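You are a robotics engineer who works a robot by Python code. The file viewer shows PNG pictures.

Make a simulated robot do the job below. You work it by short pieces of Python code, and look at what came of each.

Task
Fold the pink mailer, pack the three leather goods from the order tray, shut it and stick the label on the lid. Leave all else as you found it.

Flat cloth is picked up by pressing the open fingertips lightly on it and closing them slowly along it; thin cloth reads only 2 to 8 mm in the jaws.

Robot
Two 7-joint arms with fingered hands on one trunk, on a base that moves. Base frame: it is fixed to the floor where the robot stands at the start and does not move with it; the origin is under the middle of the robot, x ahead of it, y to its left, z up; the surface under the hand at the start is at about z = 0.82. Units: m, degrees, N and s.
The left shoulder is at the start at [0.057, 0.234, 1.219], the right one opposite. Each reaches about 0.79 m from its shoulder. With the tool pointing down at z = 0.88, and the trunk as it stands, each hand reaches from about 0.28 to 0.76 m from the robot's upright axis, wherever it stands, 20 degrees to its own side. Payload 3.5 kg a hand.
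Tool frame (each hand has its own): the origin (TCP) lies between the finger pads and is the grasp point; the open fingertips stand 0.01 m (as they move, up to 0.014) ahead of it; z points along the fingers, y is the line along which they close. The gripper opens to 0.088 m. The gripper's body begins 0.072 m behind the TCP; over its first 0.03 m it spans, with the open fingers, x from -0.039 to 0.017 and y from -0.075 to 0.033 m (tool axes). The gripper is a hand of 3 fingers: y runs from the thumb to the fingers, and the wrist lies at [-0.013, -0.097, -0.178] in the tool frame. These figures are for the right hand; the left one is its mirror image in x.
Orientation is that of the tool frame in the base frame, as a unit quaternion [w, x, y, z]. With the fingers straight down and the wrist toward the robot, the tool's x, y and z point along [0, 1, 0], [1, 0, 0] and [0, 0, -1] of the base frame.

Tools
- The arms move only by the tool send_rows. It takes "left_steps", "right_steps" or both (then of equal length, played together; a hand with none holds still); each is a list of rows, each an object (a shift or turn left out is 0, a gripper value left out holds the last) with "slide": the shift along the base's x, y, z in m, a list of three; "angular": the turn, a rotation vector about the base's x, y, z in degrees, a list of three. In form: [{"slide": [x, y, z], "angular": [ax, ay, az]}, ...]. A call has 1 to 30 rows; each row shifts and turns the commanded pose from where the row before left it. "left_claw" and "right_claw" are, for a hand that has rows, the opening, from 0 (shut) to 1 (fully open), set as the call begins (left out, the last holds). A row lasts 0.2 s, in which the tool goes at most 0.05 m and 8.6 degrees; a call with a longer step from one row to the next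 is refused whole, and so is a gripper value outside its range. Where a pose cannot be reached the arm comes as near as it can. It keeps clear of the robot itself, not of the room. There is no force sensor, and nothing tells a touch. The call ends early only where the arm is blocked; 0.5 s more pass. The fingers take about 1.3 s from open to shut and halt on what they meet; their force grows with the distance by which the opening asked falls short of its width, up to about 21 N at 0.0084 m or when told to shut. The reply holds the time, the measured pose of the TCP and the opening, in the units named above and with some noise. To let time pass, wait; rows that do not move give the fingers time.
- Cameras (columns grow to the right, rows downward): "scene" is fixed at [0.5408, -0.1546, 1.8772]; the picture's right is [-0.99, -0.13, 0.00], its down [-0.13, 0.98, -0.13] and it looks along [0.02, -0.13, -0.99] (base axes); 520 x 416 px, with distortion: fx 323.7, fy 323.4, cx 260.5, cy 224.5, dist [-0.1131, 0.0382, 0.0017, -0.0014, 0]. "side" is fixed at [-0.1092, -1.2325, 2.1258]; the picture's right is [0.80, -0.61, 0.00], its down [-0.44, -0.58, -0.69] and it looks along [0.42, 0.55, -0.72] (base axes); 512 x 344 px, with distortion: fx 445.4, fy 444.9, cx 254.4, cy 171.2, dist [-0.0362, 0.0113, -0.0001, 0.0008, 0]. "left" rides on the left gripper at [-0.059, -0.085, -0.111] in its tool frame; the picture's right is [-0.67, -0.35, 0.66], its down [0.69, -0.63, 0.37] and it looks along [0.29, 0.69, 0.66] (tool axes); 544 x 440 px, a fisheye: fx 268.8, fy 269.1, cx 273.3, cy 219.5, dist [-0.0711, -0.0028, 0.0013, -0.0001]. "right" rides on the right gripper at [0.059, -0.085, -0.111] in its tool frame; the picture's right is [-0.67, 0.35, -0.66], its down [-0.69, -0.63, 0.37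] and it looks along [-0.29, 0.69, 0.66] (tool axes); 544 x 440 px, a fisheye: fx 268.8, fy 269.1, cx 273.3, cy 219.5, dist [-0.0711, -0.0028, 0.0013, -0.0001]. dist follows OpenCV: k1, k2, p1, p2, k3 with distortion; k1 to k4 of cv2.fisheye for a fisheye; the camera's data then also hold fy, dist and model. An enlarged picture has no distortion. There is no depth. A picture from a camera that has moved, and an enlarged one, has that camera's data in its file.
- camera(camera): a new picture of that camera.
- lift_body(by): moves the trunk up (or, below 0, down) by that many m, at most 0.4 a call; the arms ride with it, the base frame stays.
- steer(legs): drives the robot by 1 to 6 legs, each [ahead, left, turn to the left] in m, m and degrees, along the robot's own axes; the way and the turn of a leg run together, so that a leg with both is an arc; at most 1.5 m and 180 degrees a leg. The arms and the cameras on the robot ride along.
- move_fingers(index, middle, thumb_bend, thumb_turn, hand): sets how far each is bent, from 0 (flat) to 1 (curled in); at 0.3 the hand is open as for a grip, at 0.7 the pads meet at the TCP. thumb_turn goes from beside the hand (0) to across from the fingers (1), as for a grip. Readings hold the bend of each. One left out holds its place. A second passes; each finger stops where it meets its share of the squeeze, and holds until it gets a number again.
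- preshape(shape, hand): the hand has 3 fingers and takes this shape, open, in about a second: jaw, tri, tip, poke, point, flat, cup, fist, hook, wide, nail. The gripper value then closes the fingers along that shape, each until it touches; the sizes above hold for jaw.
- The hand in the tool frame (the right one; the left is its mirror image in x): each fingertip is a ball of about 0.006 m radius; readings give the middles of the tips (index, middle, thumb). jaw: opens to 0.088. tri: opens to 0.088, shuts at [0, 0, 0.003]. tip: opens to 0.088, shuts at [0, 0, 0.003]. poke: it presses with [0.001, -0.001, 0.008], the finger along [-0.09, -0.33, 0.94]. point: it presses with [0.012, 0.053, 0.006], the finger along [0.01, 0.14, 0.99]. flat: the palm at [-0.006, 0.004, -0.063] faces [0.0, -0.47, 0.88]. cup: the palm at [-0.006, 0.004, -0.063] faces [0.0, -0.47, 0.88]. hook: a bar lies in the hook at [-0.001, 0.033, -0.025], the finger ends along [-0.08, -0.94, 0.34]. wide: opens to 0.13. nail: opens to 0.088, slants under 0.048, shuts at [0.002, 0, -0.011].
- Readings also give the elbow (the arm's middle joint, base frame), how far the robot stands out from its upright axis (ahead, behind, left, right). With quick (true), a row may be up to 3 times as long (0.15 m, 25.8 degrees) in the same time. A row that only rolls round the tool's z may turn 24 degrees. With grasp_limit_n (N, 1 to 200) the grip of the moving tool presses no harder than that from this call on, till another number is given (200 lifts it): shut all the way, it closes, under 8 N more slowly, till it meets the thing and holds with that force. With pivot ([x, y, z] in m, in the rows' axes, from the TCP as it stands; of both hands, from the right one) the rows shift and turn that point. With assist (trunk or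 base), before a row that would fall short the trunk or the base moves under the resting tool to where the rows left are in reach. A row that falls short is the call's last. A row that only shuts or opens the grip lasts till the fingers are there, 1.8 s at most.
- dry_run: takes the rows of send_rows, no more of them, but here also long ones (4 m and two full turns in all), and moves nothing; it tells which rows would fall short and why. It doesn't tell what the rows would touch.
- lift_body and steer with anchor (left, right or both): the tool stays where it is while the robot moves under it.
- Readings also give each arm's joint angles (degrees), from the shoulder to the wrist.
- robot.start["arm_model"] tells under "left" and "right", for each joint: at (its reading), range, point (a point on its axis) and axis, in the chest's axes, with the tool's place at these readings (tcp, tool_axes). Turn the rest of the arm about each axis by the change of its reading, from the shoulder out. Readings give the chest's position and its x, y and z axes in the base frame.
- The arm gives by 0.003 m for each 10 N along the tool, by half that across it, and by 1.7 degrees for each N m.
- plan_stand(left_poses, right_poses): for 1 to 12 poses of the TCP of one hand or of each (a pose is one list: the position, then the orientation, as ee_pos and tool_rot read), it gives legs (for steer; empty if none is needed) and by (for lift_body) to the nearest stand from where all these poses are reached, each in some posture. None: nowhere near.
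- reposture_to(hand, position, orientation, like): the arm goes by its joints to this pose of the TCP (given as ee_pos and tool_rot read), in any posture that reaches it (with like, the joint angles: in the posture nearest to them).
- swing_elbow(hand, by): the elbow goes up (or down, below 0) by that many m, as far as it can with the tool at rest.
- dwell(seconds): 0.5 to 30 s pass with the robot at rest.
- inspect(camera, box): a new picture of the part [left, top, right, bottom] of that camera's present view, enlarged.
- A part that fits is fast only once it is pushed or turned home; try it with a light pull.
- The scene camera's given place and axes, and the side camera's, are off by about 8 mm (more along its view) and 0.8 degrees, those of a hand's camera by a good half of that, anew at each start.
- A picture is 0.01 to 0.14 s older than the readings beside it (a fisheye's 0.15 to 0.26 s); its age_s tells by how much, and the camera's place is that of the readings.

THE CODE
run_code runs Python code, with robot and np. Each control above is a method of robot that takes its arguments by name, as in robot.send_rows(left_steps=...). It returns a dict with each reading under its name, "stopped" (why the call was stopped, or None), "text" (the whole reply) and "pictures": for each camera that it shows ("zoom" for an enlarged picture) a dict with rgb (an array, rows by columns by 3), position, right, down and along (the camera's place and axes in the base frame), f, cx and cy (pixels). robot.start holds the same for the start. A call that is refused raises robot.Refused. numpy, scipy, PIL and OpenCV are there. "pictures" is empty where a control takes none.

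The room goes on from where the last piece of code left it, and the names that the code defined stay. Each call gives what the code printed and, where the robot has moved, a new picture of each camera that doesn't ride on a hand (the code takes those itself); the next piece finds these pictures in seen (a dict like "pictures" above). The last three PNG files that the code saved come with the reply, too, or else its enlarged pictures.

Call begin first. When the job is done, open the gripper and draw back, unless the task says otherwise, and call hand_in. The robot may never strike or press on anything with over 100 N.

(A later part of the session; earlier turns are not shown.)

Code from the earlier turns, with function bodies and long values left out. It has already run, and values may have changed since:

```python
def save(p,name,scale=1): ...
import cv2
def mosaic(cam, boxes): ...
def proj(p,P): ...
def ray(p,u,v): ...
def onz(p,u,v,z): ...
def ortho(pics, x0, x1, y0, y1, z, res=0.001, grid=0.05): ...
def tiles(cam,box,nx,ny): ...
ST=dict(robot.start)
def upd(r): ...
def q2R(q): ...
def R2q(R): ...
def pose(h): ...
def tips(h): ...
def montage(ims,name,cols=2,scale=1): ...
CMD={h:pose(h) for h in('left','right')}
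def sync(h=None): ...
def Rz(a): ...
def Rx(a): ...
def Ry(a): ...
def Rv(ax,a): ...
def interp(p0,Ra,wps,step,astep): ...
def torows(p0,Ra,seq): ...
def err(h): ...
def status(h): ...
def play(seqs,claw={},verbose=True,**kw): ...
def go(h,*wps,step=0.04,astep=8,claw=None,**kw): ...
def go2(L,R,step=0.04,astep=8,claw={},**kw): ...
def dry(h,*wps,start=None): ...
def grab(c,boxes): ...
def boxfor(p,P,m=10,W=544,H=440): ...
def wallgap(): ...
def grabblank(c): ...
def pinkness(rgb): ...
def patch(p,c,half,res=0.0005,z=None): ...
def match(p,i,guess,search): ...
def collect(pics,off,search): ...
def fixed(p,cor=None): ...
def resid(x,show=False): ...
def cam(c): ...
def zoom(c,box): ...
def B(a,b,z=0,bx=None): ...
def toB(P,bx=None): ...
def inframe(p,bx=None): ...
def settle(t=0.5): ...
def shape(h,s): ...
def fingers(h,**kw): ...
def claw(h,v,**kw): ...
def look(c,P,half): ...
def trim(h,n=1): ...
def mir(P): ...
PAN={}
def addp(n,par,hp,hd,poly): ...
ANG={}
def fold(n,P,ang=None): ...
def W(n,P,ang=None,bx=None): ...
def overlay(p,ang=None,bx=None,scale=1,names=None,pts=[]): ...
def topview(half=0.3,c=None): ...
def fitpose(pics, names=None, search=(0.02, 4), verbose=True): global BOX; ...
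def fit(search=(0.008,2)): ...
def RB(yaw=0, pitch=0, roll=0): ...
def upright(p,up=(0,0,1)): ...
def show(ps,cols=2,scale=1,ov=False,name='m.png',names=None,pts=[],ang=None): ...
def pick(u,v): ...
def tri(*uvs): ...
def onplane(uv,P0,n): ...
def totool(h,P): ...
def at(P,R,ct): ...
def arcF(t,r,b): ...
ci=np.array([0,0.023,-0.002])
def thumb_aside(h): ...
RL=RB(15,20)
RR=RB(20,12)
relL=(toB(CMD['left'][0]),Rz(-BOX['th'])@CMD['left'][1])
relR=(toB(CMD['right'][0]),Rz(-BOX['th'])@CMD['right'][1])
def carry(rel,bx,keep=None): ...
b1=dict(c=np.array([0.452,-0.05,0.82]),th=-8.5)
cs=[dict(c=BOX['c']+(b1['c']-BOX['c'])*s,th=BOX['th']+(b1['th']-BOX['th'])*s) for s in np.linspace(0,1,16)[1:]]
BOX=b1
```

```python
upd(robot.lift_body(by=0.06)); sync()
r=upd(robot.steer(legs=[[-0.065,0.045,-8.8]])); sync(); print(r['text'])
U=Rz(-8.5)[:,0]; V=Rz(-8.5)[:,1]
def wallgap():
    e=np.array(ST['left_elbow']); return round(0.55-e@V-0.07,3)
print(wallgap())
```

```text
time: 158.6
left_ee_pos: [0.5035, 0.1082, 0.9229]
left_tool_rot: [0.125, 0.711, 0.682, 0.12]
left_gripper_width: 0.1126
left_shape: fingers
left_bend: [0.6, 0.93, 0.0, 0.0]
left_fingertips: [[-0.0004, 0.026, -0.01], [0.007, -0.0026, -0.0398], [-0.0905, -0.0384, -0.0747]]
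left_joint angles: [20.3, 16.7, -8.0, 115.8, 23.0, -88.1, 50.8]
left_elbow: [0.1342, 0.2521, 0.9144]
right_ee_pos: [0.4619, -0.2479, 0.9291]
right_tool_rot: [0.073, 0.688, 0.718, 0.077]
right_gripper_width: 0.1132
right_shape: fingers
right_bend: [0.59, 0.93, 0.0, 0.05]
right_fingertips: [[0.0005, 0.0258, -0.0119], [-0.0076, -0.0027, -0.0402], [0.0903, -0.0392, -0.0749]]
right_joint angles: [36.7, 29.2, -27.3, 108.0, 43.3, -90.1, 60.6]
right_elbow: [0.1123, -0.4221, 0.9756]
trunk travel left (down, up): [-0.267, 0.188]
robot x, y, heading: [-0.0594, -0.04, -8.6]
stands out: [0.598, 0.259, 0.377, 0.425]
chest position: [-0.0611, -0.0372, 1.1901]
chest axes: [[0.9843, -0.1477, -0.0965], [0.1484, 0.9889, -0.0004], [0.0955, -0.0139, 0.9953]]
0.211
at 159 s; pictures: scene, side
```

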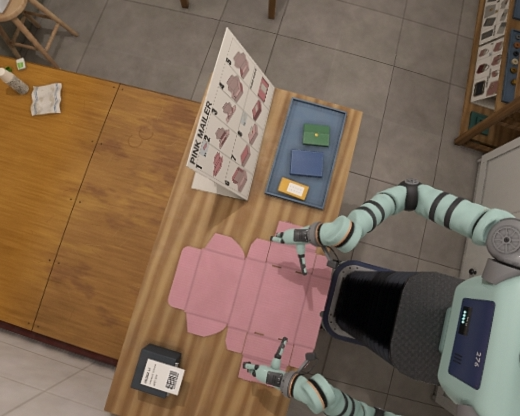

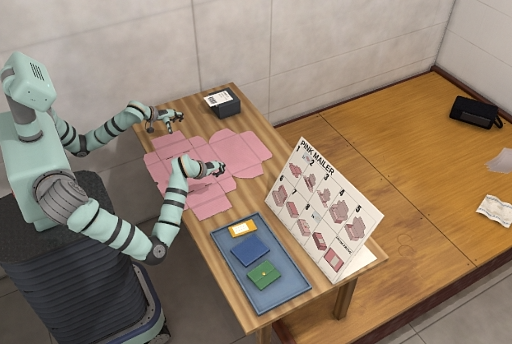

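```python
def hookshape(h):
    shape(h,'nail'); settle(); claw(h,0.45,verbose=False); fingers(h,index=1.0,middle=1.0); settle(); print(h,ST[h+'_bend'],ST[h+'_fingertips'])
def press(h,a,b,yaw,dz=0.0025,pitch=-1,z0=0.0128,above=0.04):
    R=RB(yaw,pitch); go(h,(B(a,b,z0+above),R),(B(a,b,z0+0.006),R),verbose=False); trim(h); go(h,(B(a,b,z0-dz),R),step=0.005)
shape('right','jaw'); settle(); hookshape('left'); print(ST['right_bend'])
fit()
cth=np.array([0,-0.026,-0.011])
def wallF(t,r,b,off=0.0077):
    t=np.radians(t); return B(-0.074-r*np.cos(t)-off*np.sin(t),b,0.001+r*np.sin(t)-off*np.cos(t))
go('left',at(B(-0.165,0.06,0.08),RB(0,20),cth),verbose=False)
press('right',0.008,-0.055,85,dz=0.003)
go('left',at(B(-0.165,0.06,-0.011),RB(0,20),cth),verbose=False); trim('left'); go('left',at(B(-0.134,0.06,-0.011),RB(0,20),cth),step=0.01)
print(wallgap(),ST['left_elbow'])
show([upright(look('right',tips('left')[2],0.06)),upright(look('left',tips('left')[2],0.05))])
```

```text
left [0.94, 1.0, 0.39, 1.0] [[-0.0037, -0.0094, -0.0387], [0.0077, -0.0052, -0.0475], [-0.0005, -0.0254, -0.0106]]
[0.31, 0.3, 0.35, 0.97]
box [ 0.4508 -0.0563  0.82  ] -8.03 moved [-0.1  0.2] 0.42 score -165.1
right pos [ 0.4521 -0.1122  0.8328] err mm [ 1.1 -0.3  3. ] deg [0.1 0.2 0.2] w 0.0811 bend [0.31, 0.3, 0.35, 0.97] q [55.1, 18.7, -42.9, 66.8, 94.5, -79.2, -24.7]
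left pos [0.3567 0.0155 0.8076] err mm [ 2.3 -2.4  0. ] deg [ 0.1  0.2 -0. ] w 0.0288 bend [1.0, 1.0, 0.39, 1.0] q [1.0, 17.3, -37.1, 120.0, -7.3, -75.0, 68.3]
0.213 [0.0257, 0.2665, 0.8949]
at 177 s; pictures: scene, side, m.png
```

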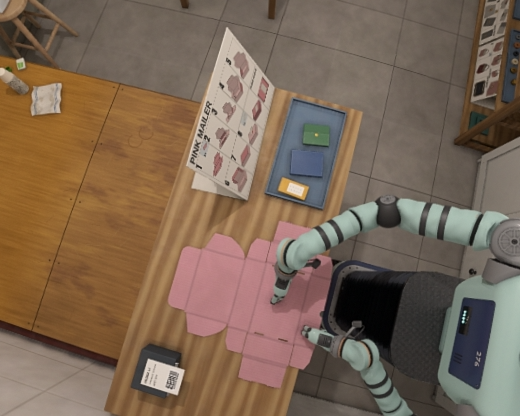

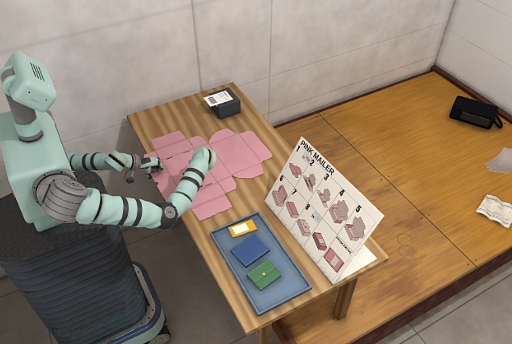

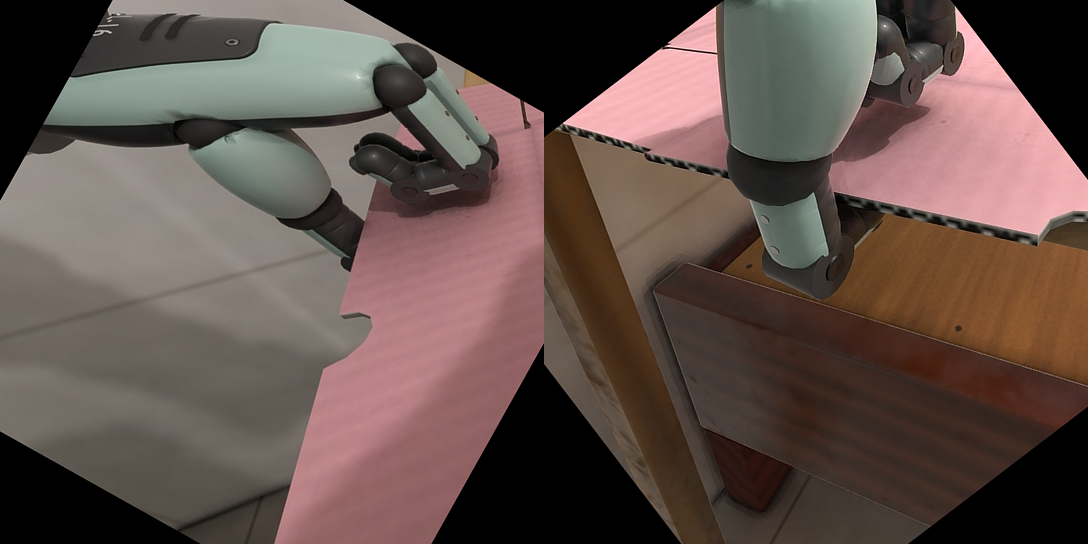

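```python
def edgescore(p,ang,names,bx=None):
    if 'sm' not in p: p['sm']=cv2.GaussianBlur(p['rgb'].astype(np.float32),(0,0),1.0)
    s=0;n=0;h,w=p['rgb'].shape[:2]
    for nm in names:
        P=W(nm,PAN[nm]['poly'],ang,bx)
        for i in range(len(P)):
            A,Bp=P[i],P[(i+1)%len(P)]; k=max(2,int(np.linalg.norm(A-Bp)/0.003)); Q=np.linspace(A,Bp,k+2)[1:-1]
            if ((Q-p['position'])@p['along']).min()<0.02: continue
            uv=proj(p,Q); d=uv[-1]-uv[0]; d/=np.linalg.norm(d)+1e-9; nn=np.array([-d[1],d[0]])*2.0
            ok=(uv[:,0]>4)&(uv[:,1]>4)&(uv[:,0]<w-4)&(uv[:,1]<h-4)
            if not ok.any(): continue
            a=(uv[ok]+nn).astype(np.float32); b=(uv[ok]-nn).astype(np.float32)
            ca=cv2.remap(p['sm'],a[None,:,0],a[None,:,1],cv2.INTER_LINEAR)[0]; cb=cv2.remap(p['sm'],b[None,:,0],b[None,:,1],cv2.INTER_LINEAR)[0]
            df=np.linalg.norm(ca-cb,axis=1); pk=np.maximum(pinkness(ca[None])[0],pinkness(cb[None])[0])
            s+=(np.minimum(df,30)*pk).sum()
    return s
def kids(n): return [n]+[k for c in PAN if PAN[c]['par']==n for k in kids(c)]
def fitang(n,pics,lo,hi,names=None,step=1.0):
    ts=np.arange(lo,hi+.1,step); names=names or [n]
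    s=np.array([sum(edgescore(p,ANG|{n:t},names) for p in pics) for t in ts]); s2=np.convolve(np.pad(s,1,'edge'),[.25,.5,.25],'valid')
    ANG[n]=float(ts[s2.argmax()]); print(n,ANG[n],'peak/median %.2f'%(s2.max()/(np.median(s2)+1e-6))); return ANG[n]
def arcgo(h,f,t1,t2,n=None,**kw):
    n=n or int(abs(t2-t1)/7)+1
    go(h,*[f(t) for t in np.linspace(t1,t2,n+1)[1:]],step=0.012,**kw)
fF=lambda t: at(wallF(t,np.interp(t,[0,30,70],[0.060,0.057,0.052]),0.06),RB(0,np.interp(t,[0,90],[20,5])),cth)
arcgo('left',fF,-4,90)
ps=[upright(look('right',B(-0.074,0.03,0.035),0.07))]
ANG['front']=90
arcgo('left',fF,90,30)
ps+=[upright(look('right',B(-0.09,0.03,0.035),0.07))]; sv=look('side',B(-0.08,0,0.03),0.15); tv=look('scene',B(-0.08,0,0.03),0.16)
fitang('front',[ps[1],sv,tv],20,90,['front','earFL','earFR'])
show(ps+[sv,tv],ov=True,names=['front','earFL','earFR','base'])
```

```text
left pos [0.4059 0.0085 0.865 ] err mm [ 1.  -2.3  0.7] deg [-0.4 -0.1 -0. ] w 0.0305 bend [1.0, 1.0, 0.38, 1.0] q [18.9, 12.9, -26.4, 118.2, 28.2, -106.6, 68.2]
left pos [0.3603 0.0141 0.8395] err mm [-0.6 -2.9  0.6] deg [-0.2  0.  -0.3] w 0.0289 bend [1.0, 1.0, 0.39, 1.0] q [8.1, 19.8, -37.3, 125.0, 8.2, -91.2, 72.4]
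front 86.0 peak/median 1.44
at 186 s; pictures: scene, side, m.png
```

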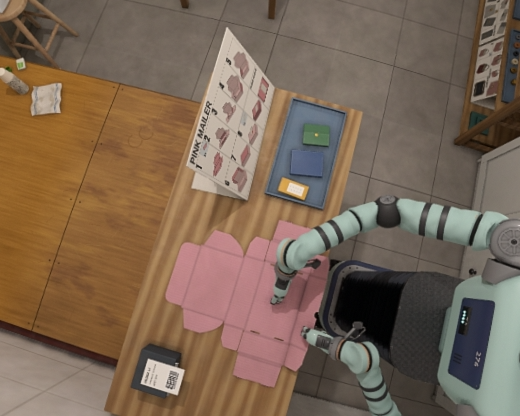

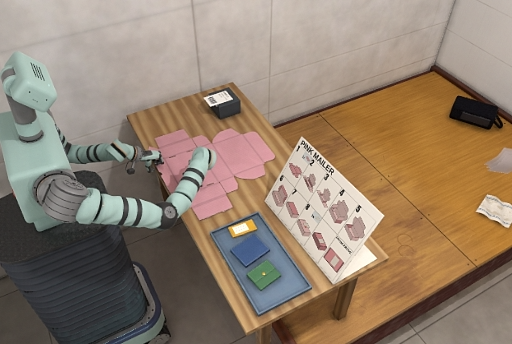

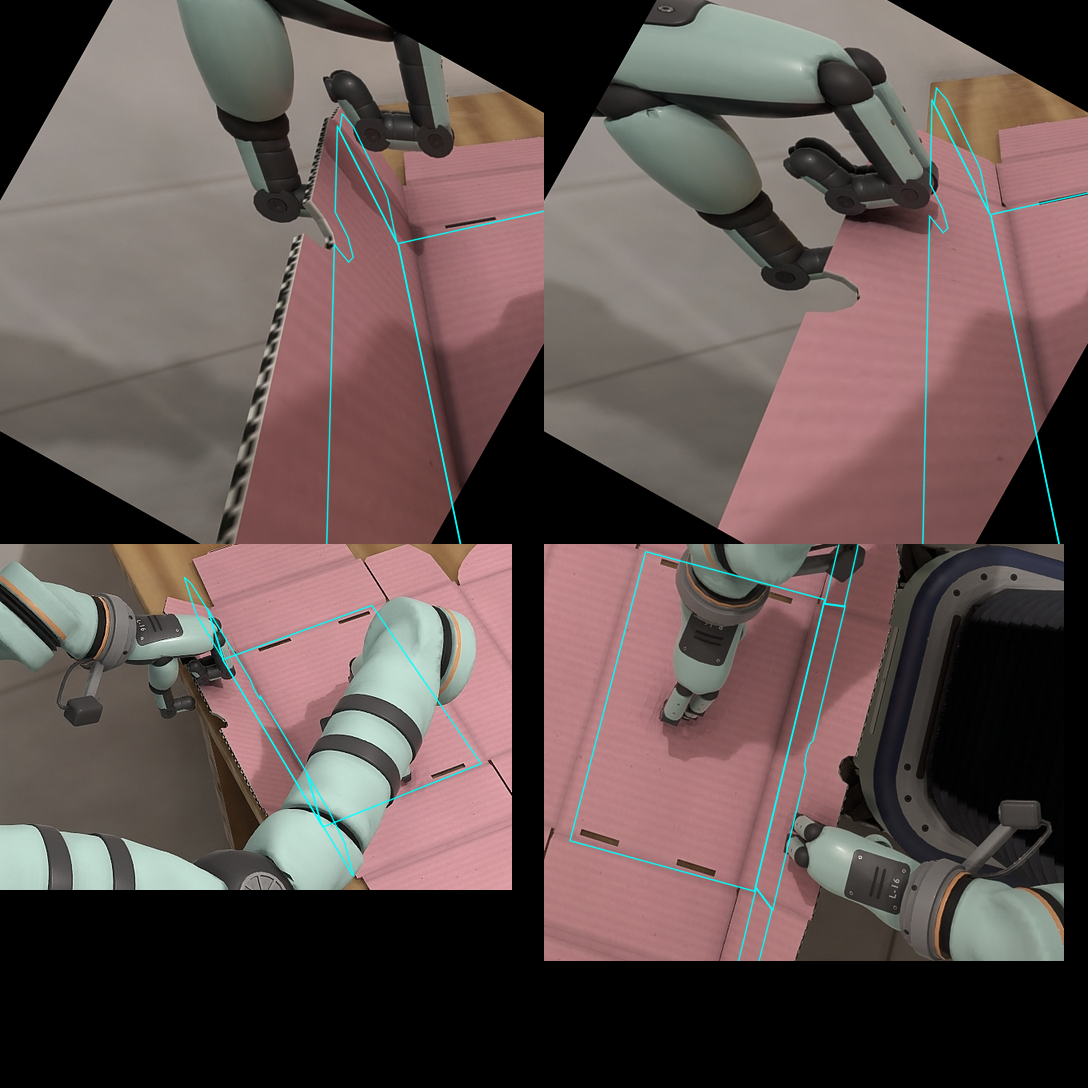

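```python
fit(); go('left',at(B(-0.165,0.06,0.005),RB(0,20),cth),step=0.01)
settle(1)
def views(P,half=0.08,cams=('right','left','side','scene')):
    out=[]
    for c in cams:
        if c in('left','right'):
            p=cam(c); uv=proj(p,np.array(P))
            if np.hypot(uv[0]-273,uv[1]-220)>235 or not(15<uv[1]<425): continue
            out.append(upright(look(c,P,half)))
        else: out.append(look(c,P,max(half,0.14)))
    return out
ps=views(B(-0.12,0.0,0.02),0.06)
fitang('front',ps,0,70,['front','earFL','earFR'])
show(ps,ov=True,names=['front','earFL','earFR','base'])
```

```text
box [ 0.4607 -0.0582  0.82  ] -9.87 moved [ 9.9 -1.9] -1.83 score -134.9
left pos [0.3365 0.0212 0.8242] err mm [ 0.3 -3.1  0.6] deg [-0.1 -0.  -0.3] w 0.0289 bend [1.0, 1.0, 0.39, 1.0] q [3.5, 25.8, -42.9, 126.6, -3.1, -81.7, 76.5]
front 22.0 peak/median 1.45
at 193 s; pictures: scene, side, m.png
```

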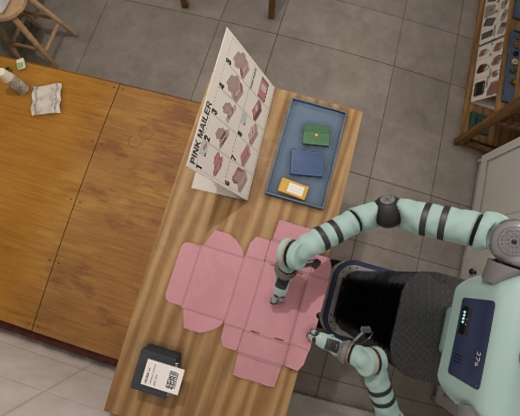

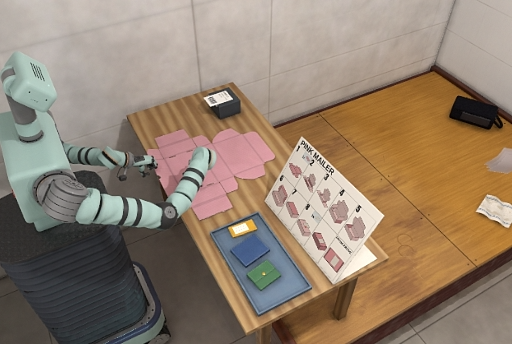

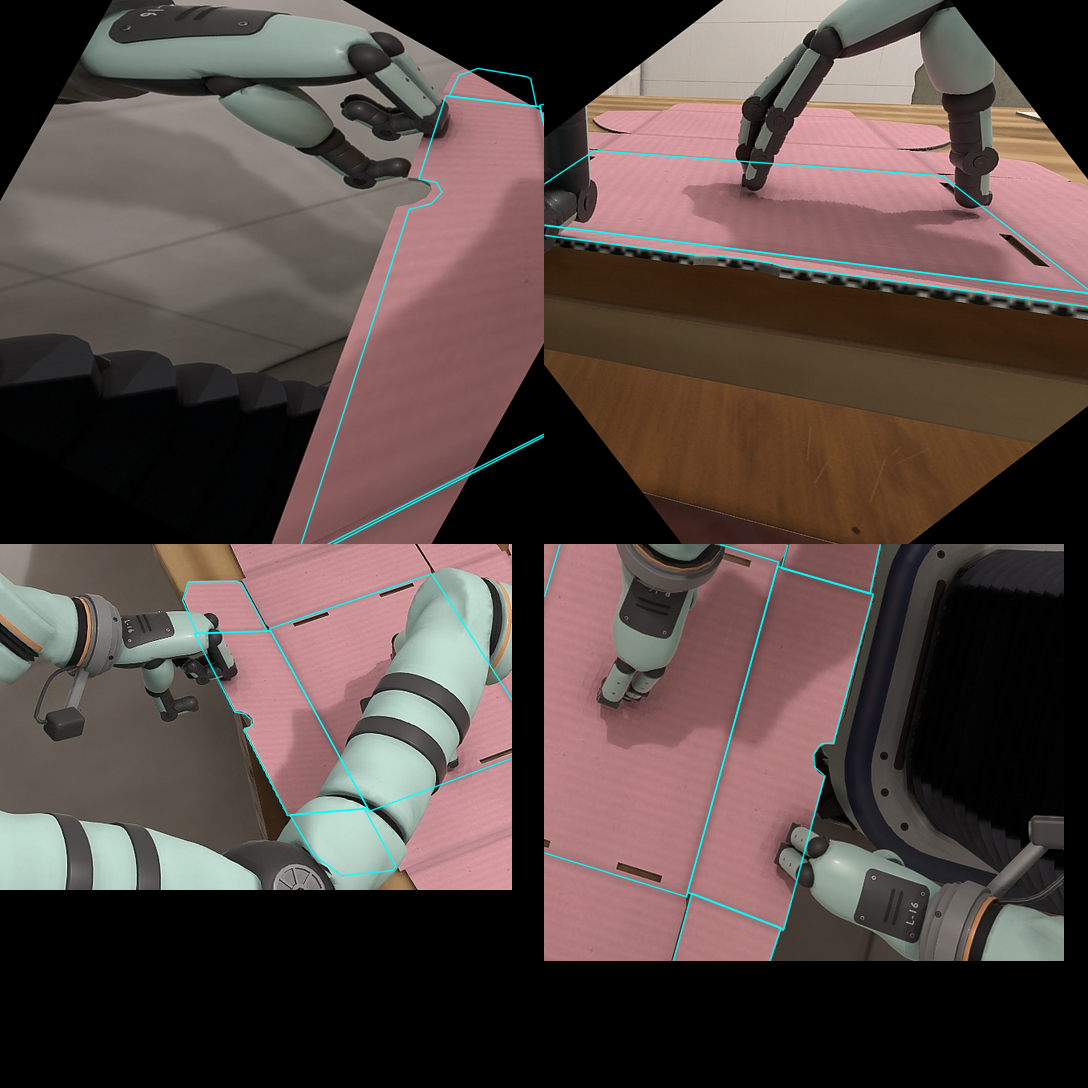

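```python
go('left',at(B(-0.20,0.06,0.03),RB(0,20),cth),step=0.02,verbose=False)
go('right',(CMD['right'][0]+[0,0,0.03],None),verbose=False); shape('right','wide'); settle(); print(ST['right_fingertips'])
def presswide(h,a,b,yaw,dz=0.005,above=0.035):
    t=np.array(ST[h+'_fingertips']); pit=np.degrees(np.arctan2(t[:2,2].max()-t[2,2],t[:2,1].mean()-t[2,1])); R=RB(yaw,pit); z0=0.0085-((t@R.T)[:,2]).min()
    go(h,(B(a,b,z0+above),R),(B(a,b,z0+0.006),R),verbose=False); trim(h); go(h,(B(a,b,z0-dz),R),step=0.005); print('tips z',np.round(tips(h)[:,2],4))
fit(); presswide('right',0.008,-0.045,88)
ps=views(B(-0.12,0.0,0.02),0.06)
fitang('front',ps,0,70,['front','earFL','earFR'])
show(ps,ov=True,names=['front','earFL','earFR','base'],scale=0.8)
```

```text
[[0.005, 0.0708, -0.0124], [-0.009, 0.0705, -0.0106], [0.0002, -0.0706, -0.0134]]
box [ 0.4598 -0.058   0.82  ] -10.07 moved [-0.9  0.2] -0.21 score -135.1
right pos [ 0.4604 -0.1052  0.815 ] err mm [ 0.6 -1.5  3.5] deg [-0.1 -0.2  0. ] w 0.1298 bend [0.13, 0.15, 0.0, 1.0] q [54.7, 15.8, -41.7, 60.9, 94.5, -76.3, -31.8]
tips z [0.8287 0.8286 0.8271]
front 32.0 peak/median 1.78
at 201 s; pictures: scene, side, m.png
```

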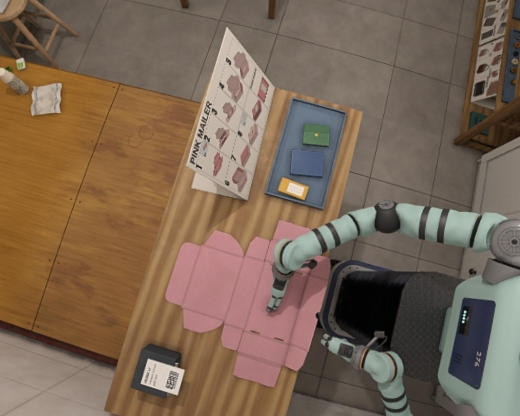

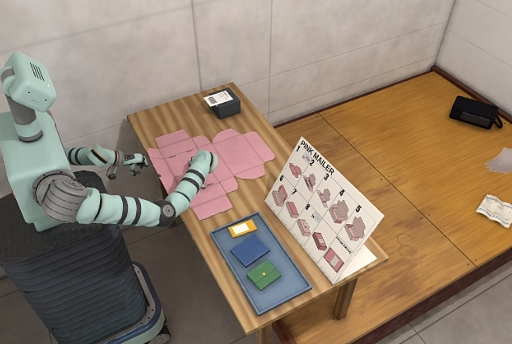

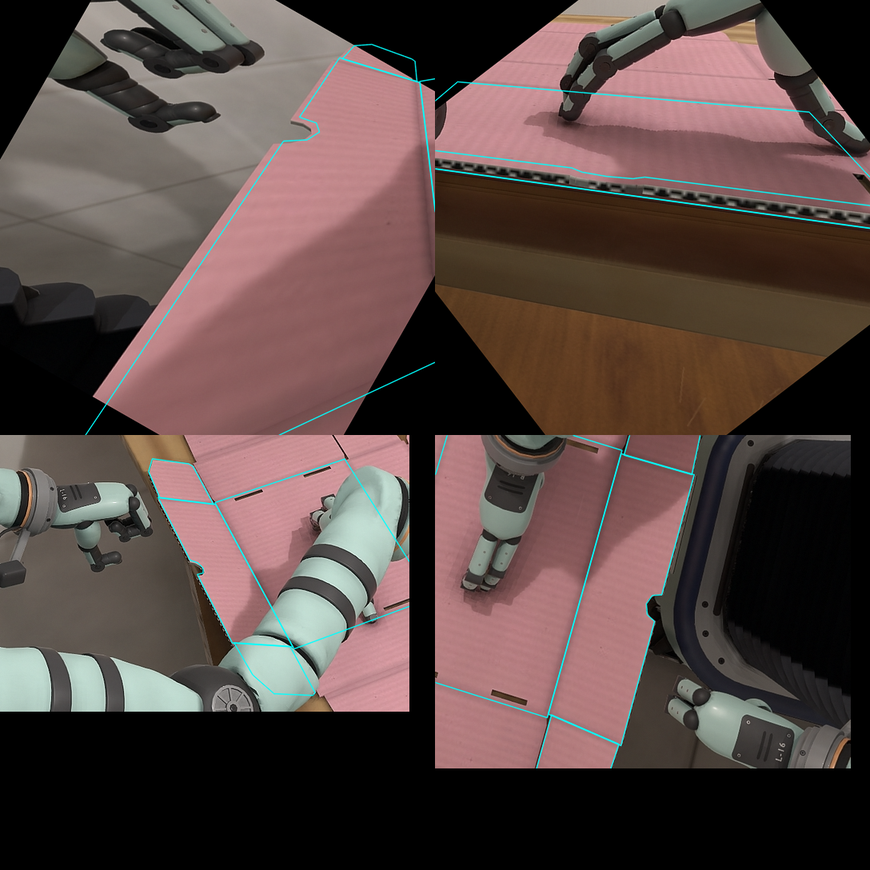

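```python
def P7(pr): return [float(x) for x in pr[0]]+R2q(pr[1])
crodL=np.array([-0.0103,0.0812,-0.0205]); crodR=crodL*[-1,1,1]
def mid(h): return np.array([0,0.05,0.003])
for yaw in(-60,-75,-90):
    Lp=[at(B(0.15,0.09,0.012),RB(yaw,12),crodL),at(B(0.082,0.09,0.075),RB(yaw,12),crodL),at(B(0.02,0.09,0.06),RB(yaw,12),crodL)]
    Rp=[(B(-0.117,-0.035,0.026),RB(0,35)),(B(-0.06,-0.035,0.22),RB(0,10)),at(B(-0.01,-0.03,0.008),RB(0,25),mid('right'))]
    r=robot.plan_stand(left_poses=[P7(x) for x in Lp],right_poses=[P7(x) for x in Rp]); print(yaw,r['text'])
```

```text
-60 legs: [[0.0, 0.075, 0.0], [0.0, 0.0, -15.0]]
by: -0.1
-75 legs: [[0.15, 0.15, 0.0], [0.0, 0.0, -30.0]]
by: 0.0
-90 legs: [[0.15, 0.15, 0.0], [0.0, 0.0, -30.0]]
by: 0.0
at 201 s; pictures: scene, side
```

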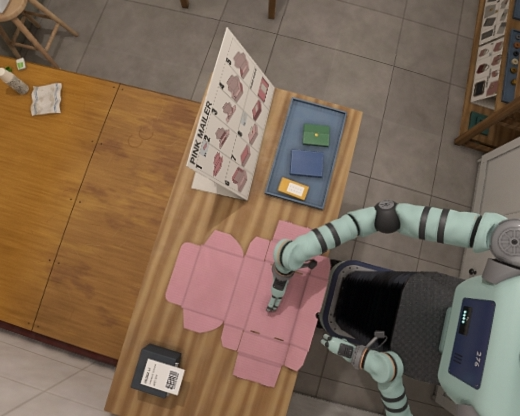

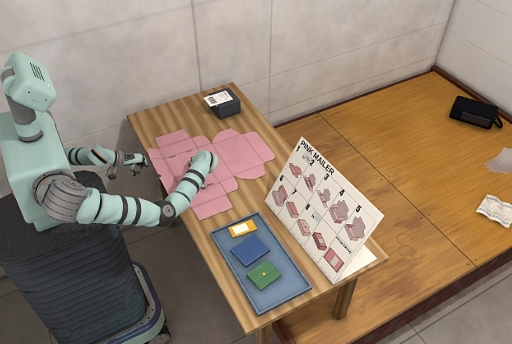

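```python
fF=lambda t: at(wallF(t,np.interp(t,[0,30,70],[0.060,0.057,0.053]),0.07),RB(0,np.interp(t,[0,90],[25,8])),cth)
go('left',at(B(-0.165,0.07,0.03),RB(0,25),cth),at(B(-0.14,0.07,0.022),RB(0,22),cth),fF(28),step=0.015,verbose=False); trim('left')
arcgo('left',fF,28,130)
p1=upright(look('right',B(-0.05,0.03,0.035),0.07)); sv=look('side',B(-0.06,0,0.03),0.15); fit((0.004,2))
fitang('front',[p1,sv],100,140,['front','earFL','earFR']); a1=dict(ANG)
im1=overlay(p1,names=['front','earFL','base'])
arcgo('left',fF,130,70,verbose=False); go('left',at(B(-0.17,0.07,0.07),RB(0,15),cth),verbose=False); settle(1)
ps=views(B(-0.08,0.0,0.04),0.07); fitang('front',ps,50,110,['front','earFL','earFR'])
montage([im1]+[overlay(p,names=['front','earFL','earFR','base']) for p in ps if p['name']!='scene'],'m.png',2,0.9)
```

```text
left pos [0.453  0.0153 0.8589] err mm [-0.8  1.1 -0.4] deg [ 0.1 -0.1 -0.2] w 0.0295 bend [1.0, 1.0, 0.38, 1.0] q [24.9, 20.3, -27.6, 110.2, 29.7, -94.8, 66.1]
box [ 0.464 -0.058  0.82 ] -7.71 moved [4.2 0. ] 2.36 score -22.1
front 124.0 peak/median 1.13
front 98.0 peak/median 1.74
at 211 s; pictures: scene, side, m.png
```

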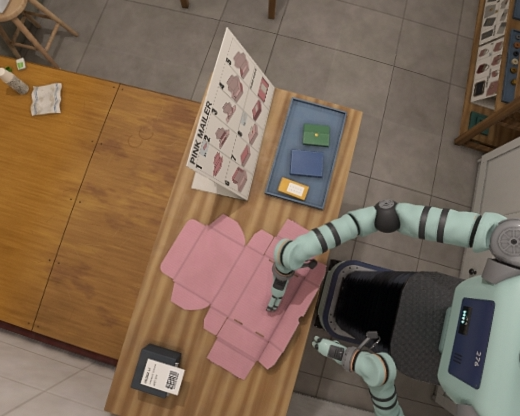

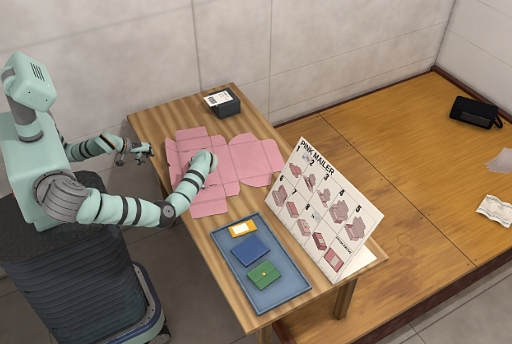

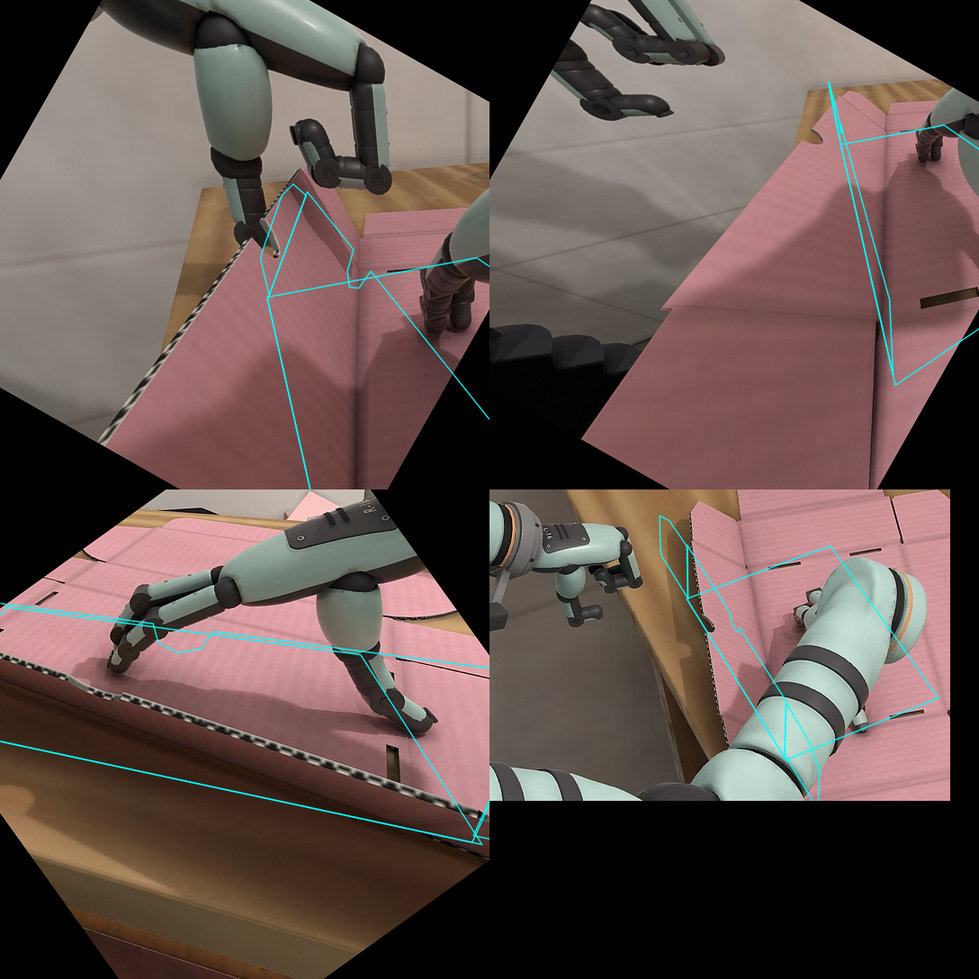

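```python
from scipy.optimize import minimize
def silh(p,bx,ang,names,sc=1):
    h,w=p['rgb'].shape[:2]; m=np.zeros((h,w),np.uint8)
    for n in names:
        if n.startswith('slot'): continue
        P=W(n,PAN[n]['poly'],ang,bx)
        if ((P-p['position'])@p['along']).min()<0.01: continue
        cv2.fillPoly(m,[np.int32(proj(p,P)*16)],255,cv2.LINE_AA,4)
    return m
def pinkmask(rgb):
    f=cv2.GaussianBlur(rgb,(0,0),0.8).astype(np.float32); s=f.sum(-1)+10
    pink=((f[...,0]-f[...,1])/s>0.06)&((f[...,2]-f[...,1])/s>-0.03)&(s>170)
    wood=((f[...,0]-f[...,1])/s>0.05)&((f[...,2]-f[...,1])/s<-0.07)
    return pink.astype(np.float32)-wood.astype(np.float32)
def fitall(pics,free=(),pose_free=True,verbose=True,scale=1.0):
    global BOX
    ms=[pinkmask(p['rgb']) for p in pics]; b0=dict(BOX); a0=dict(ANG); n=3 if pose_free else 0
    def unpack(x):
        bx=dict(c=b0['c']+[x[0]*.001,x[1]*.001,0],th=b0['th']+x[2]*.3) if pose_free else b0
        return bx,a0|{k:a0.get(k,0)+x[n+i] for i,k in enumerate(free)}
    def cost(x):
        bx,an=unpack(x); return -sum(((m-0.15*(m==0))*silh(p,bx,an,PAN)).sum() for p,m in zip(pics,ms))/255
    x=np.zeros(n+len(free))
    for s in(10*scale,3,1):
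        x=minimize(cost,x,method='Nelder-Mead',options=dict(initial_simplex=x+np.vstack([np.zeros(len(x)),np.eye(len(x))*s]),xatol=.2,fatol=2)).x
    BOX,an=unpack(x); ANG.update(an)
    if verbose: print('box',np.round(BOX['c'][:2],4),round(BOX['th'],1),{k:round(ANG[k],1) for k in free})
ANG['front']=45; BOX=dict(c=np.array([0.485,-0.06,0.82]),th=-22)
tv=topview(0.33); sv=look('side',B(0.05,0,0),0.27); fitall([tv,sv],['front']); fit((0.004,2))
show([tv,sv],ov=True,scale=1.2)
```

```text
box [ 0.4953 -0.0671] -23.3 {'front': np.float64(45.7)}
box [ 0.4955 -0.0676  0.82  ] -23.31 moved [ 0.3 -0.5] 0.03 score -125.5
at 211 s; pictures: m.png
```

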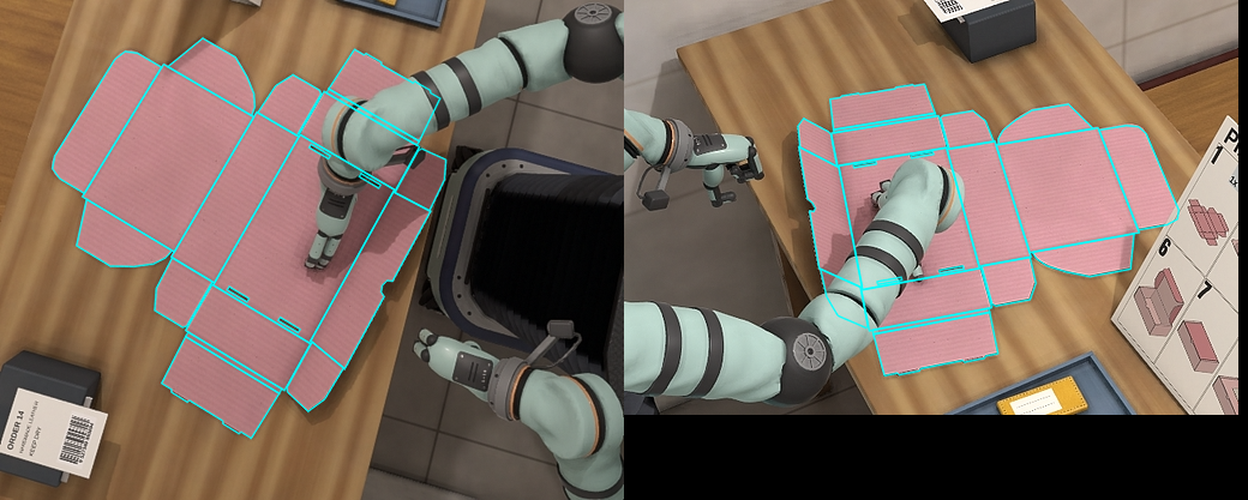

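```python
def rodshape(h):
    shape(h,'point'); settle(); fingers(h,index=0.0); settle(); t=np.array(ST[h+'_fingertips']); print(h,ST[h+'_bend'],t.tolist()); return t[0]
go('right',(CMD['right'][0]+[0,0,0.035],None),verbose=False)
presswide('right',0.03,0.005,88,dz=0.009)
crodL=rodshape('left')
fF=lambda t: at(wallF(t,0.057,0.025,0.008),RB(0,np.interp(t,[40,90],[5,10])),crodL)
go('left',at(B(-0.17,0.025,0.05),RB(0,5),crodL),fF(40),step=0.02,verbose=False); trim('left'); status('left')
show(views(tips('left')[0],0.06,('right','side')))
```

```text
right pos [ 0.5254 -0.0748  0.8154] err mm [0.4 0.1 7.2] deg [ 0.2 -0.3  0. ] w 0.13 bend [0.13, 0.14, 0.0, 1.0] q [67.2, 3.2, -38.6, 30.9, 89.2, -63.8, -36.3]
tips z [0.8292 0.8295 0.8285]
left [0.0, 1.0, 0.99, 0.87] [[-0.0103, 0.0804, -0.021], [0.0091, -0.006, -0.0496], [-0.0154, 0.0268, -0.0229]]
left pos [0.3256 0.0439 0.8245] err mm [ 0.8 -0.4  0.9] deg [-0.5 -0.  -0.1] w 0.0403 bend [0.0, 1.0, 0.99, 0.87] q [8.3, 33.8, -35.8, 129.5, 30.5, -87.4, 62.9]
at 222 s; pictures: scene, side, m.png
```

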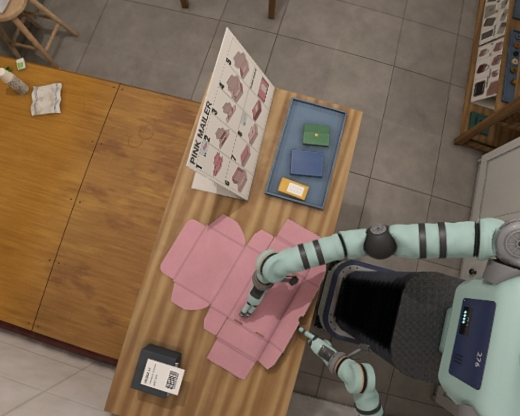

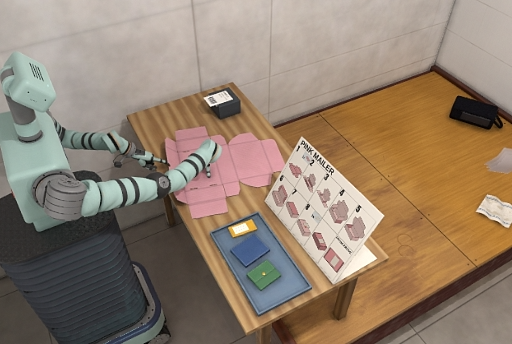

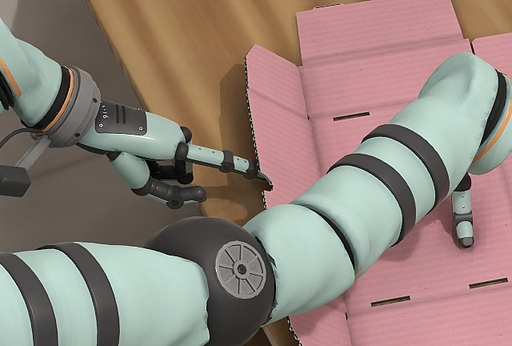

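```python
arcgo('left',fF,40,130,n=10); print(ST['left_fingertips'][0])
sv=look('side',B(0,0,0.03),0.2); tv=topview(0.3); ANG['front']=125; fitall([tv,sv]); p1=upright(look('left',B(-0.05,0.0,0.035),0.09))
fitang('front',[p1,sv,tv],100,140,['front','earFL','earFR'])
im1=[overlay(p,names=['front','earFL','earFR','base']) for p in(p1,sv)]
arcgo('left',fF,130,70,verbose=False); go('left',at(B(-0.15,0.025,0.07),RB(0,10),crodL),verbose=False); settle(1)
ps=views(B(-0.08,0.0,0.04),0.09,('left','side','scene')); fitang('front',ps,50,110,['front','earFL','earFR'])
montage(im1+[overlay(p,names=['front','earFL','earFR','base']) for p in ps[:2]],'m.png',2,0.9)
```

```text
left pos [0.3995 0.0124 0.8362] err mm [-0.7  0.5  1. ] deg [-0.4 -0.  -0.4] w 0.0382 bend [0.02, 1.0, 0.99, 0.87] q [18.6, 29.7, -34.7, 117.9, 29.7, -81.2, 59.4]
[-0.01, 0.0789, -0.0189]
box [ 0.4984 -0.0671] -23.6 {}
front 128.0 peak/median 1.37
front 86.0 peak/median 1.64
at 229 s; pictures: scene, side, m.png
```

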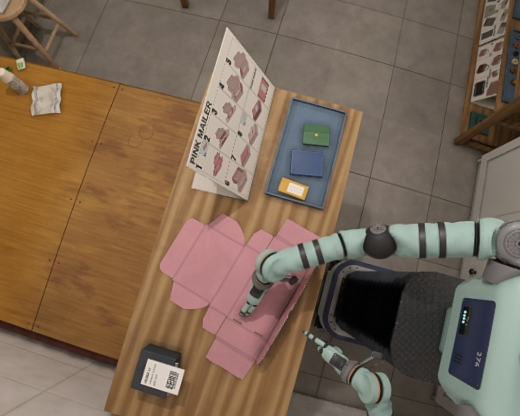

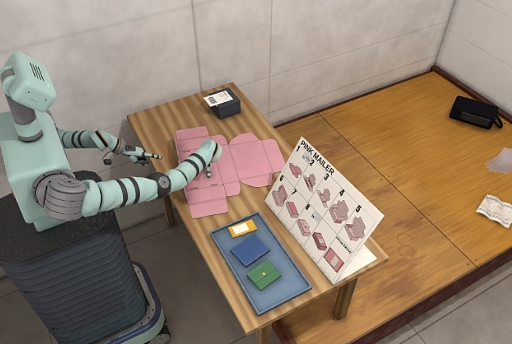

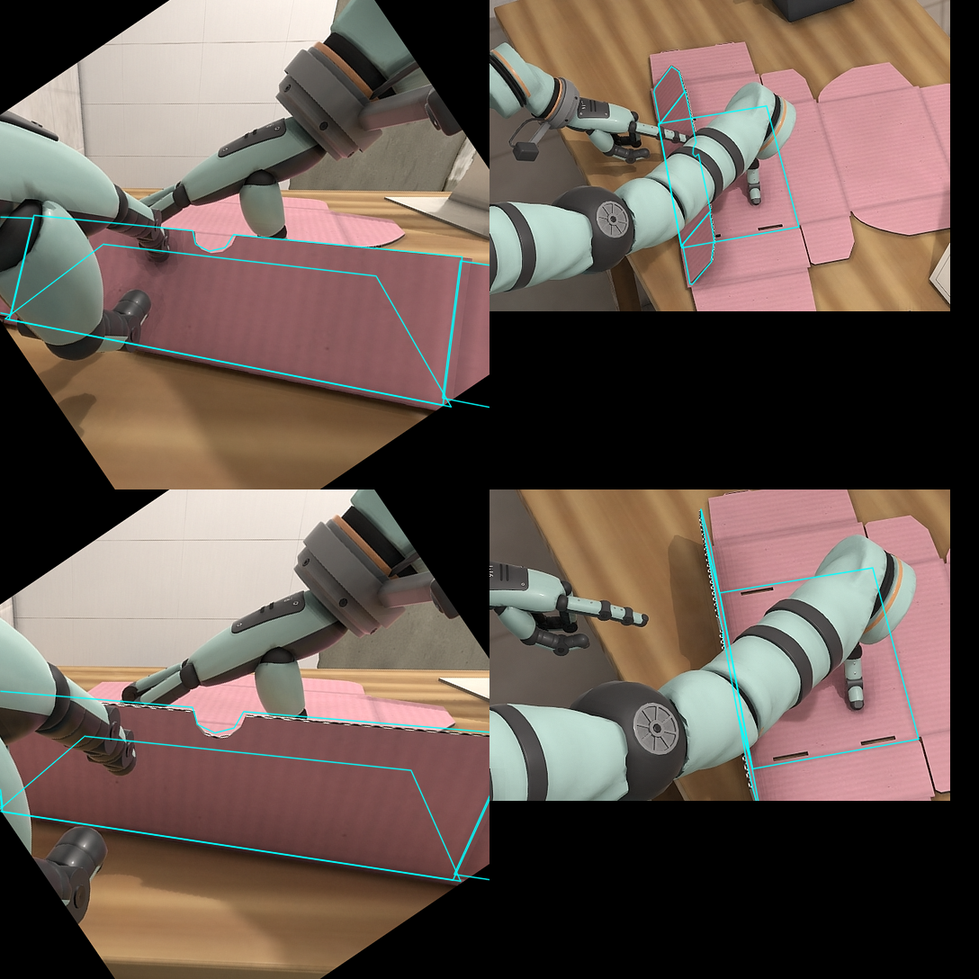

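```python
go('left',at(B(-0.12,0.22,0.16),RB(0,10),crodL),verbose=False)
go('right',(B(0.03,-0.02,0.10),RB(80)),verbose=False); shape('right','jaw'); settle()
go('right',(B(-0.077,-0.035,0.11),RB(0)),claw=0.45); print(ST['right_elbow'])
tv=topview(0.3); sv=look('side',B(0,0,0.03),0.25); fitall([tv,sv],['front'])
go('right',(B(-0.077,-0.035,0.075),RB(0)),verbose=False); trim('right'); go('right',(B(-0.077,-0.035,0.046),RB(0)),step=0.015)
claw('right',0.0); print(ST['right_fingertips'])
show([upright(look('right',pose('right')[0],0.05)),tv],ov=False)
```

```text
STOPPED stopped in row 2 (left hand): the arm was blocked; the commanded pose is now the measured one rn about the tool's z of: [110.0, 0.0]
trunk travel left (down, up): [-0.267, 0.188]
robot x, y, heading: [-0.0592, -0.0402, -8.6]
stands out: [0.625, 0.259, 0.599, 0.305]
chest position: [-0.058, -0.0365, 1.191]
chest axes: [[0.9842, -0.1478, -0.0973], [0.1484, 0.9889, -0.001], [0.0964, -0.0135, 0.9953]]
stopped in row 2 (left hand): the arm was blocked; the commanded pose is now the measured one
right pos [ 0.5261 -0.0766  0.8215] err mm [  8.3  20.9 -98.5] deg [ 0.5 -0.6  7.8] w 0.1289 bend [0.13, 0.15, 0.0, 1.0] q [65.9, 5.1, -38.9, 36.0, 88.0, -65.2, -32.3]
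Traceback (most recent call last):
  File "code50", line 3, in <module>
    go('right',(B(0.03,-0.02,0.10),RB(80)),verbose=False); shape('right','jaw'); settle()
    ~~^^^^^^^^^^^^^^^^^^^^^^^^^^^^^^^^^^^^^^^^^^^^^^^^^^^
  File "code6", line 49, in go
    return play({h:interp(*CMD[h],wps,step,astep)},{h:claw},**kw)
  File "code6", line 44, in play
    raise RuntimeError('move fell short')
RuntimeError: move fell short
at 232 s; pictures: scene, side
```

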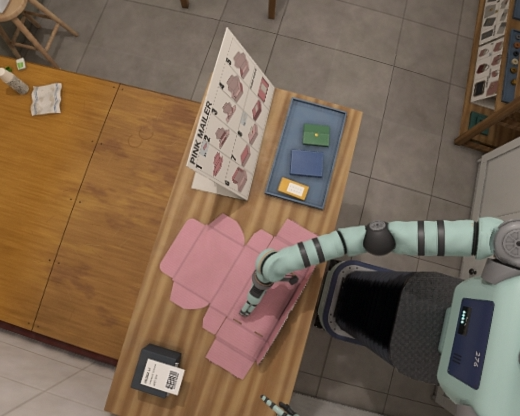

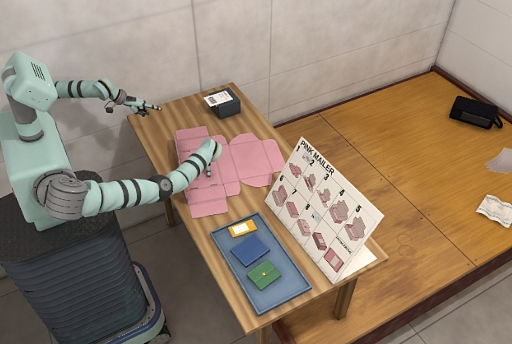

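```python
print(ST['left_elbow'],wallgap())
upd(robot.swing_elbow(hand='left',by=-0.15)); sync(); print(ST['left_elbow'],wallgap())
go('right',(B(0.03,-0.01,0.10),RB(80)),verbose=False); shape('right','jaw'); settle()
r=upd(robot.steer(legs=[[0.0,-0.05,0]])); sync(); print(ST['robot x, y, heading'],ST['stands out'],ST['left_elbow'],wallgap())
_play=play
def play(seqs,claw={},verbose=True,**kw):
    r=_play(seqs,claw,verbose,**kw)
    if wallgap()<0.05: print('WARN wall gap',wallgap())
    for h in('left','right'):
        e=np.array(ST[h+'_elbow'])
        if e[2]<0.92 and e@U>0.24: print('WARN low elbow',h,e)
    return r
```

```text
[0.0793, 0.4685, 1.0811] 0.005
[0.0743, 0.3449, 0.9337] 0.128
[-0.0672, -0.0906, -8.3] [0.625, 0.259, 0.468, 0.32] [0.0673, 0.2985, 0.9325] 0.175
at 237 s; pictures: scene, side
```

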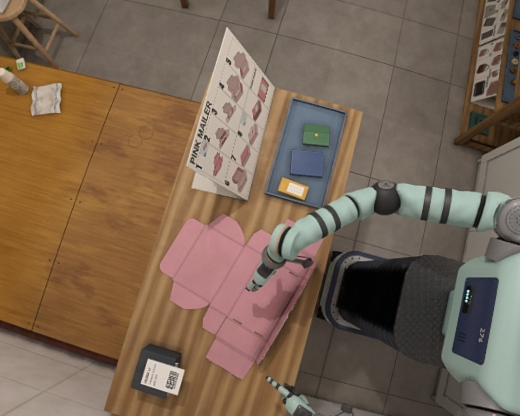

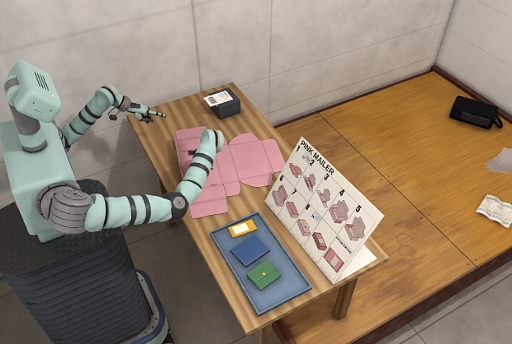

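```python
go('right',(B(-0.077,-0.035,0.11),RB(0)),claw=0.45); print(ST['right_elbow'])
tv=topview(0.3); sv=look('side',B(0,0,0.03),0.25); fitall([tv,sv],['front'])
go('right',(B(-0.077,-0.035,0.08),RB(0)),verbose=False); trim('right'); go('right',(B(-0.077,-0.035,0.046),RB(0)),step=0.015)
claw('right',0.0); print(ST['right_fingertips'])
show([upright(look('right',pose('right')[0],0.05)),sv],ov=False)
```

```text
right pos [ 0.4134 -0.0668  0.9284] err mm [-0.4  1.5 -1.6] deg [0.1 0.1 0. ] w 0.0402 bend [0.52, 0.52, 0.52, 1.0] q [58.7, -3.2, -47.9, 84.5, 55.5, -138.2, 128.3]
[0.1889, -0.284, 1.0156]
box [ 0.4981 -0.0675] -23.7 {'front': np.float64(85.0)}
right pos [ 0.4119 -0.0678  0.8658] err mm [-1.7  0.8 -0.2] deg [-0.1 -0.1  0.2] w 0.0402 bend [0.52, 0.52, 0.52, 1.0] q [58.8, 0.5, -58.6, 79.8, 51.8, -123.7, 128.3]
right pos [ 0.4115 -0.0683  0.8658] err mm [-2.1  0.3 -0.2] deg [-0.1 -0.1  0.2] w 0.0 bend [0.7, 0.71, 0.69, 1.0] q [58.7, 0.5, -58.6, 80.0, 51.8, -123.8, 128.4]
[[0.005, 0.0011, 0.0033], [-0.0079, 0.0025, 0.0023], [0.0, -0.0095, 0.0028]]
at 245 s; pictures: scene, side, m.png
```

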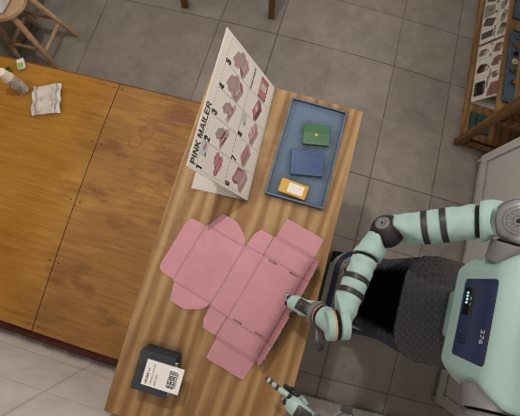

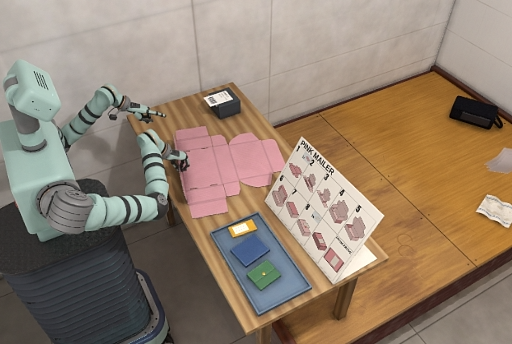

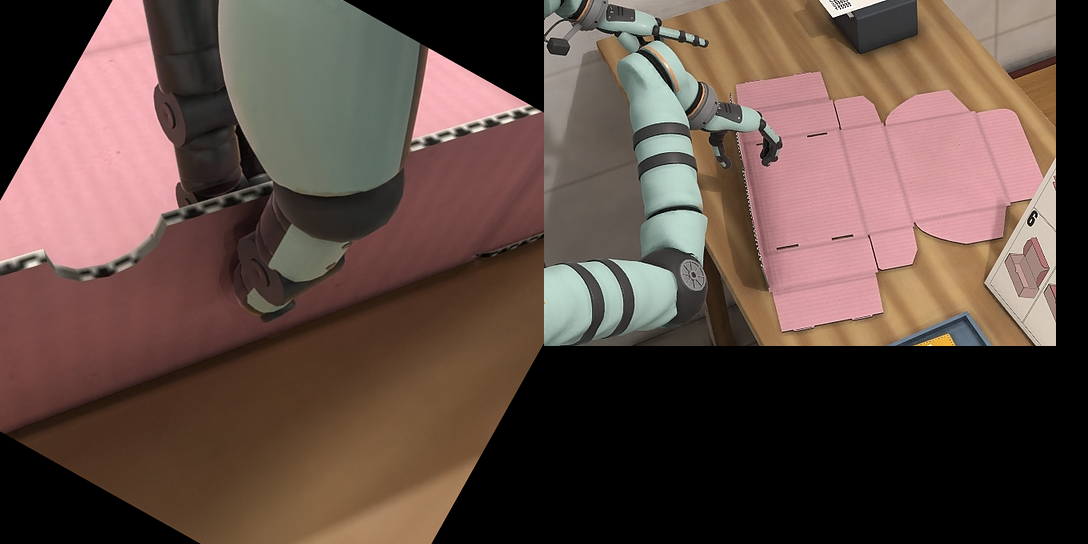

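```python
def slidebox(h,c,th,n=14,dz=0.004):
    global BOX
    rel=(toB(CMD[h][0]),Rz(-BOX['th'])@CMD[h][1]); b1=dict(c=np.array([c[0],c[1],0.82]),th=th)
    cs=[dict(c=BOX['c']+(b1['c']-BOX['c'])*s+[0,0,dz],th=BOX['th']+(b1['th']-BOX['th'])*s) for s in np.linspace(0,1,n)]+[b1]
    play({h:[carry(rel,b) for b in cs]}); BOX=b1
slidebox('right',(0.452,-0.078),8)
tv=topview(0.33); sv=look('side',B(0.05,0,0.03),0.27); fitall([tv,sv],['front']); show([tv,sv],ov=True)
```

```text
right pos [ 0.3781 -0.1226  0.8665] err mm [-2.5  0.8  0.5] deg [ 0.1  0.3 -0.1] w 0.0 bend [0.7, 0.72, 0.7, 1.0] q [56.4, 23.4, -64.3, 104.5, 53.2, -99.9, 97.3]
box [ 0.4545 -0.0838] 3.4 {'front': np.float64(84.8)}
at 248 s; pictures: scene, side, m.png
```

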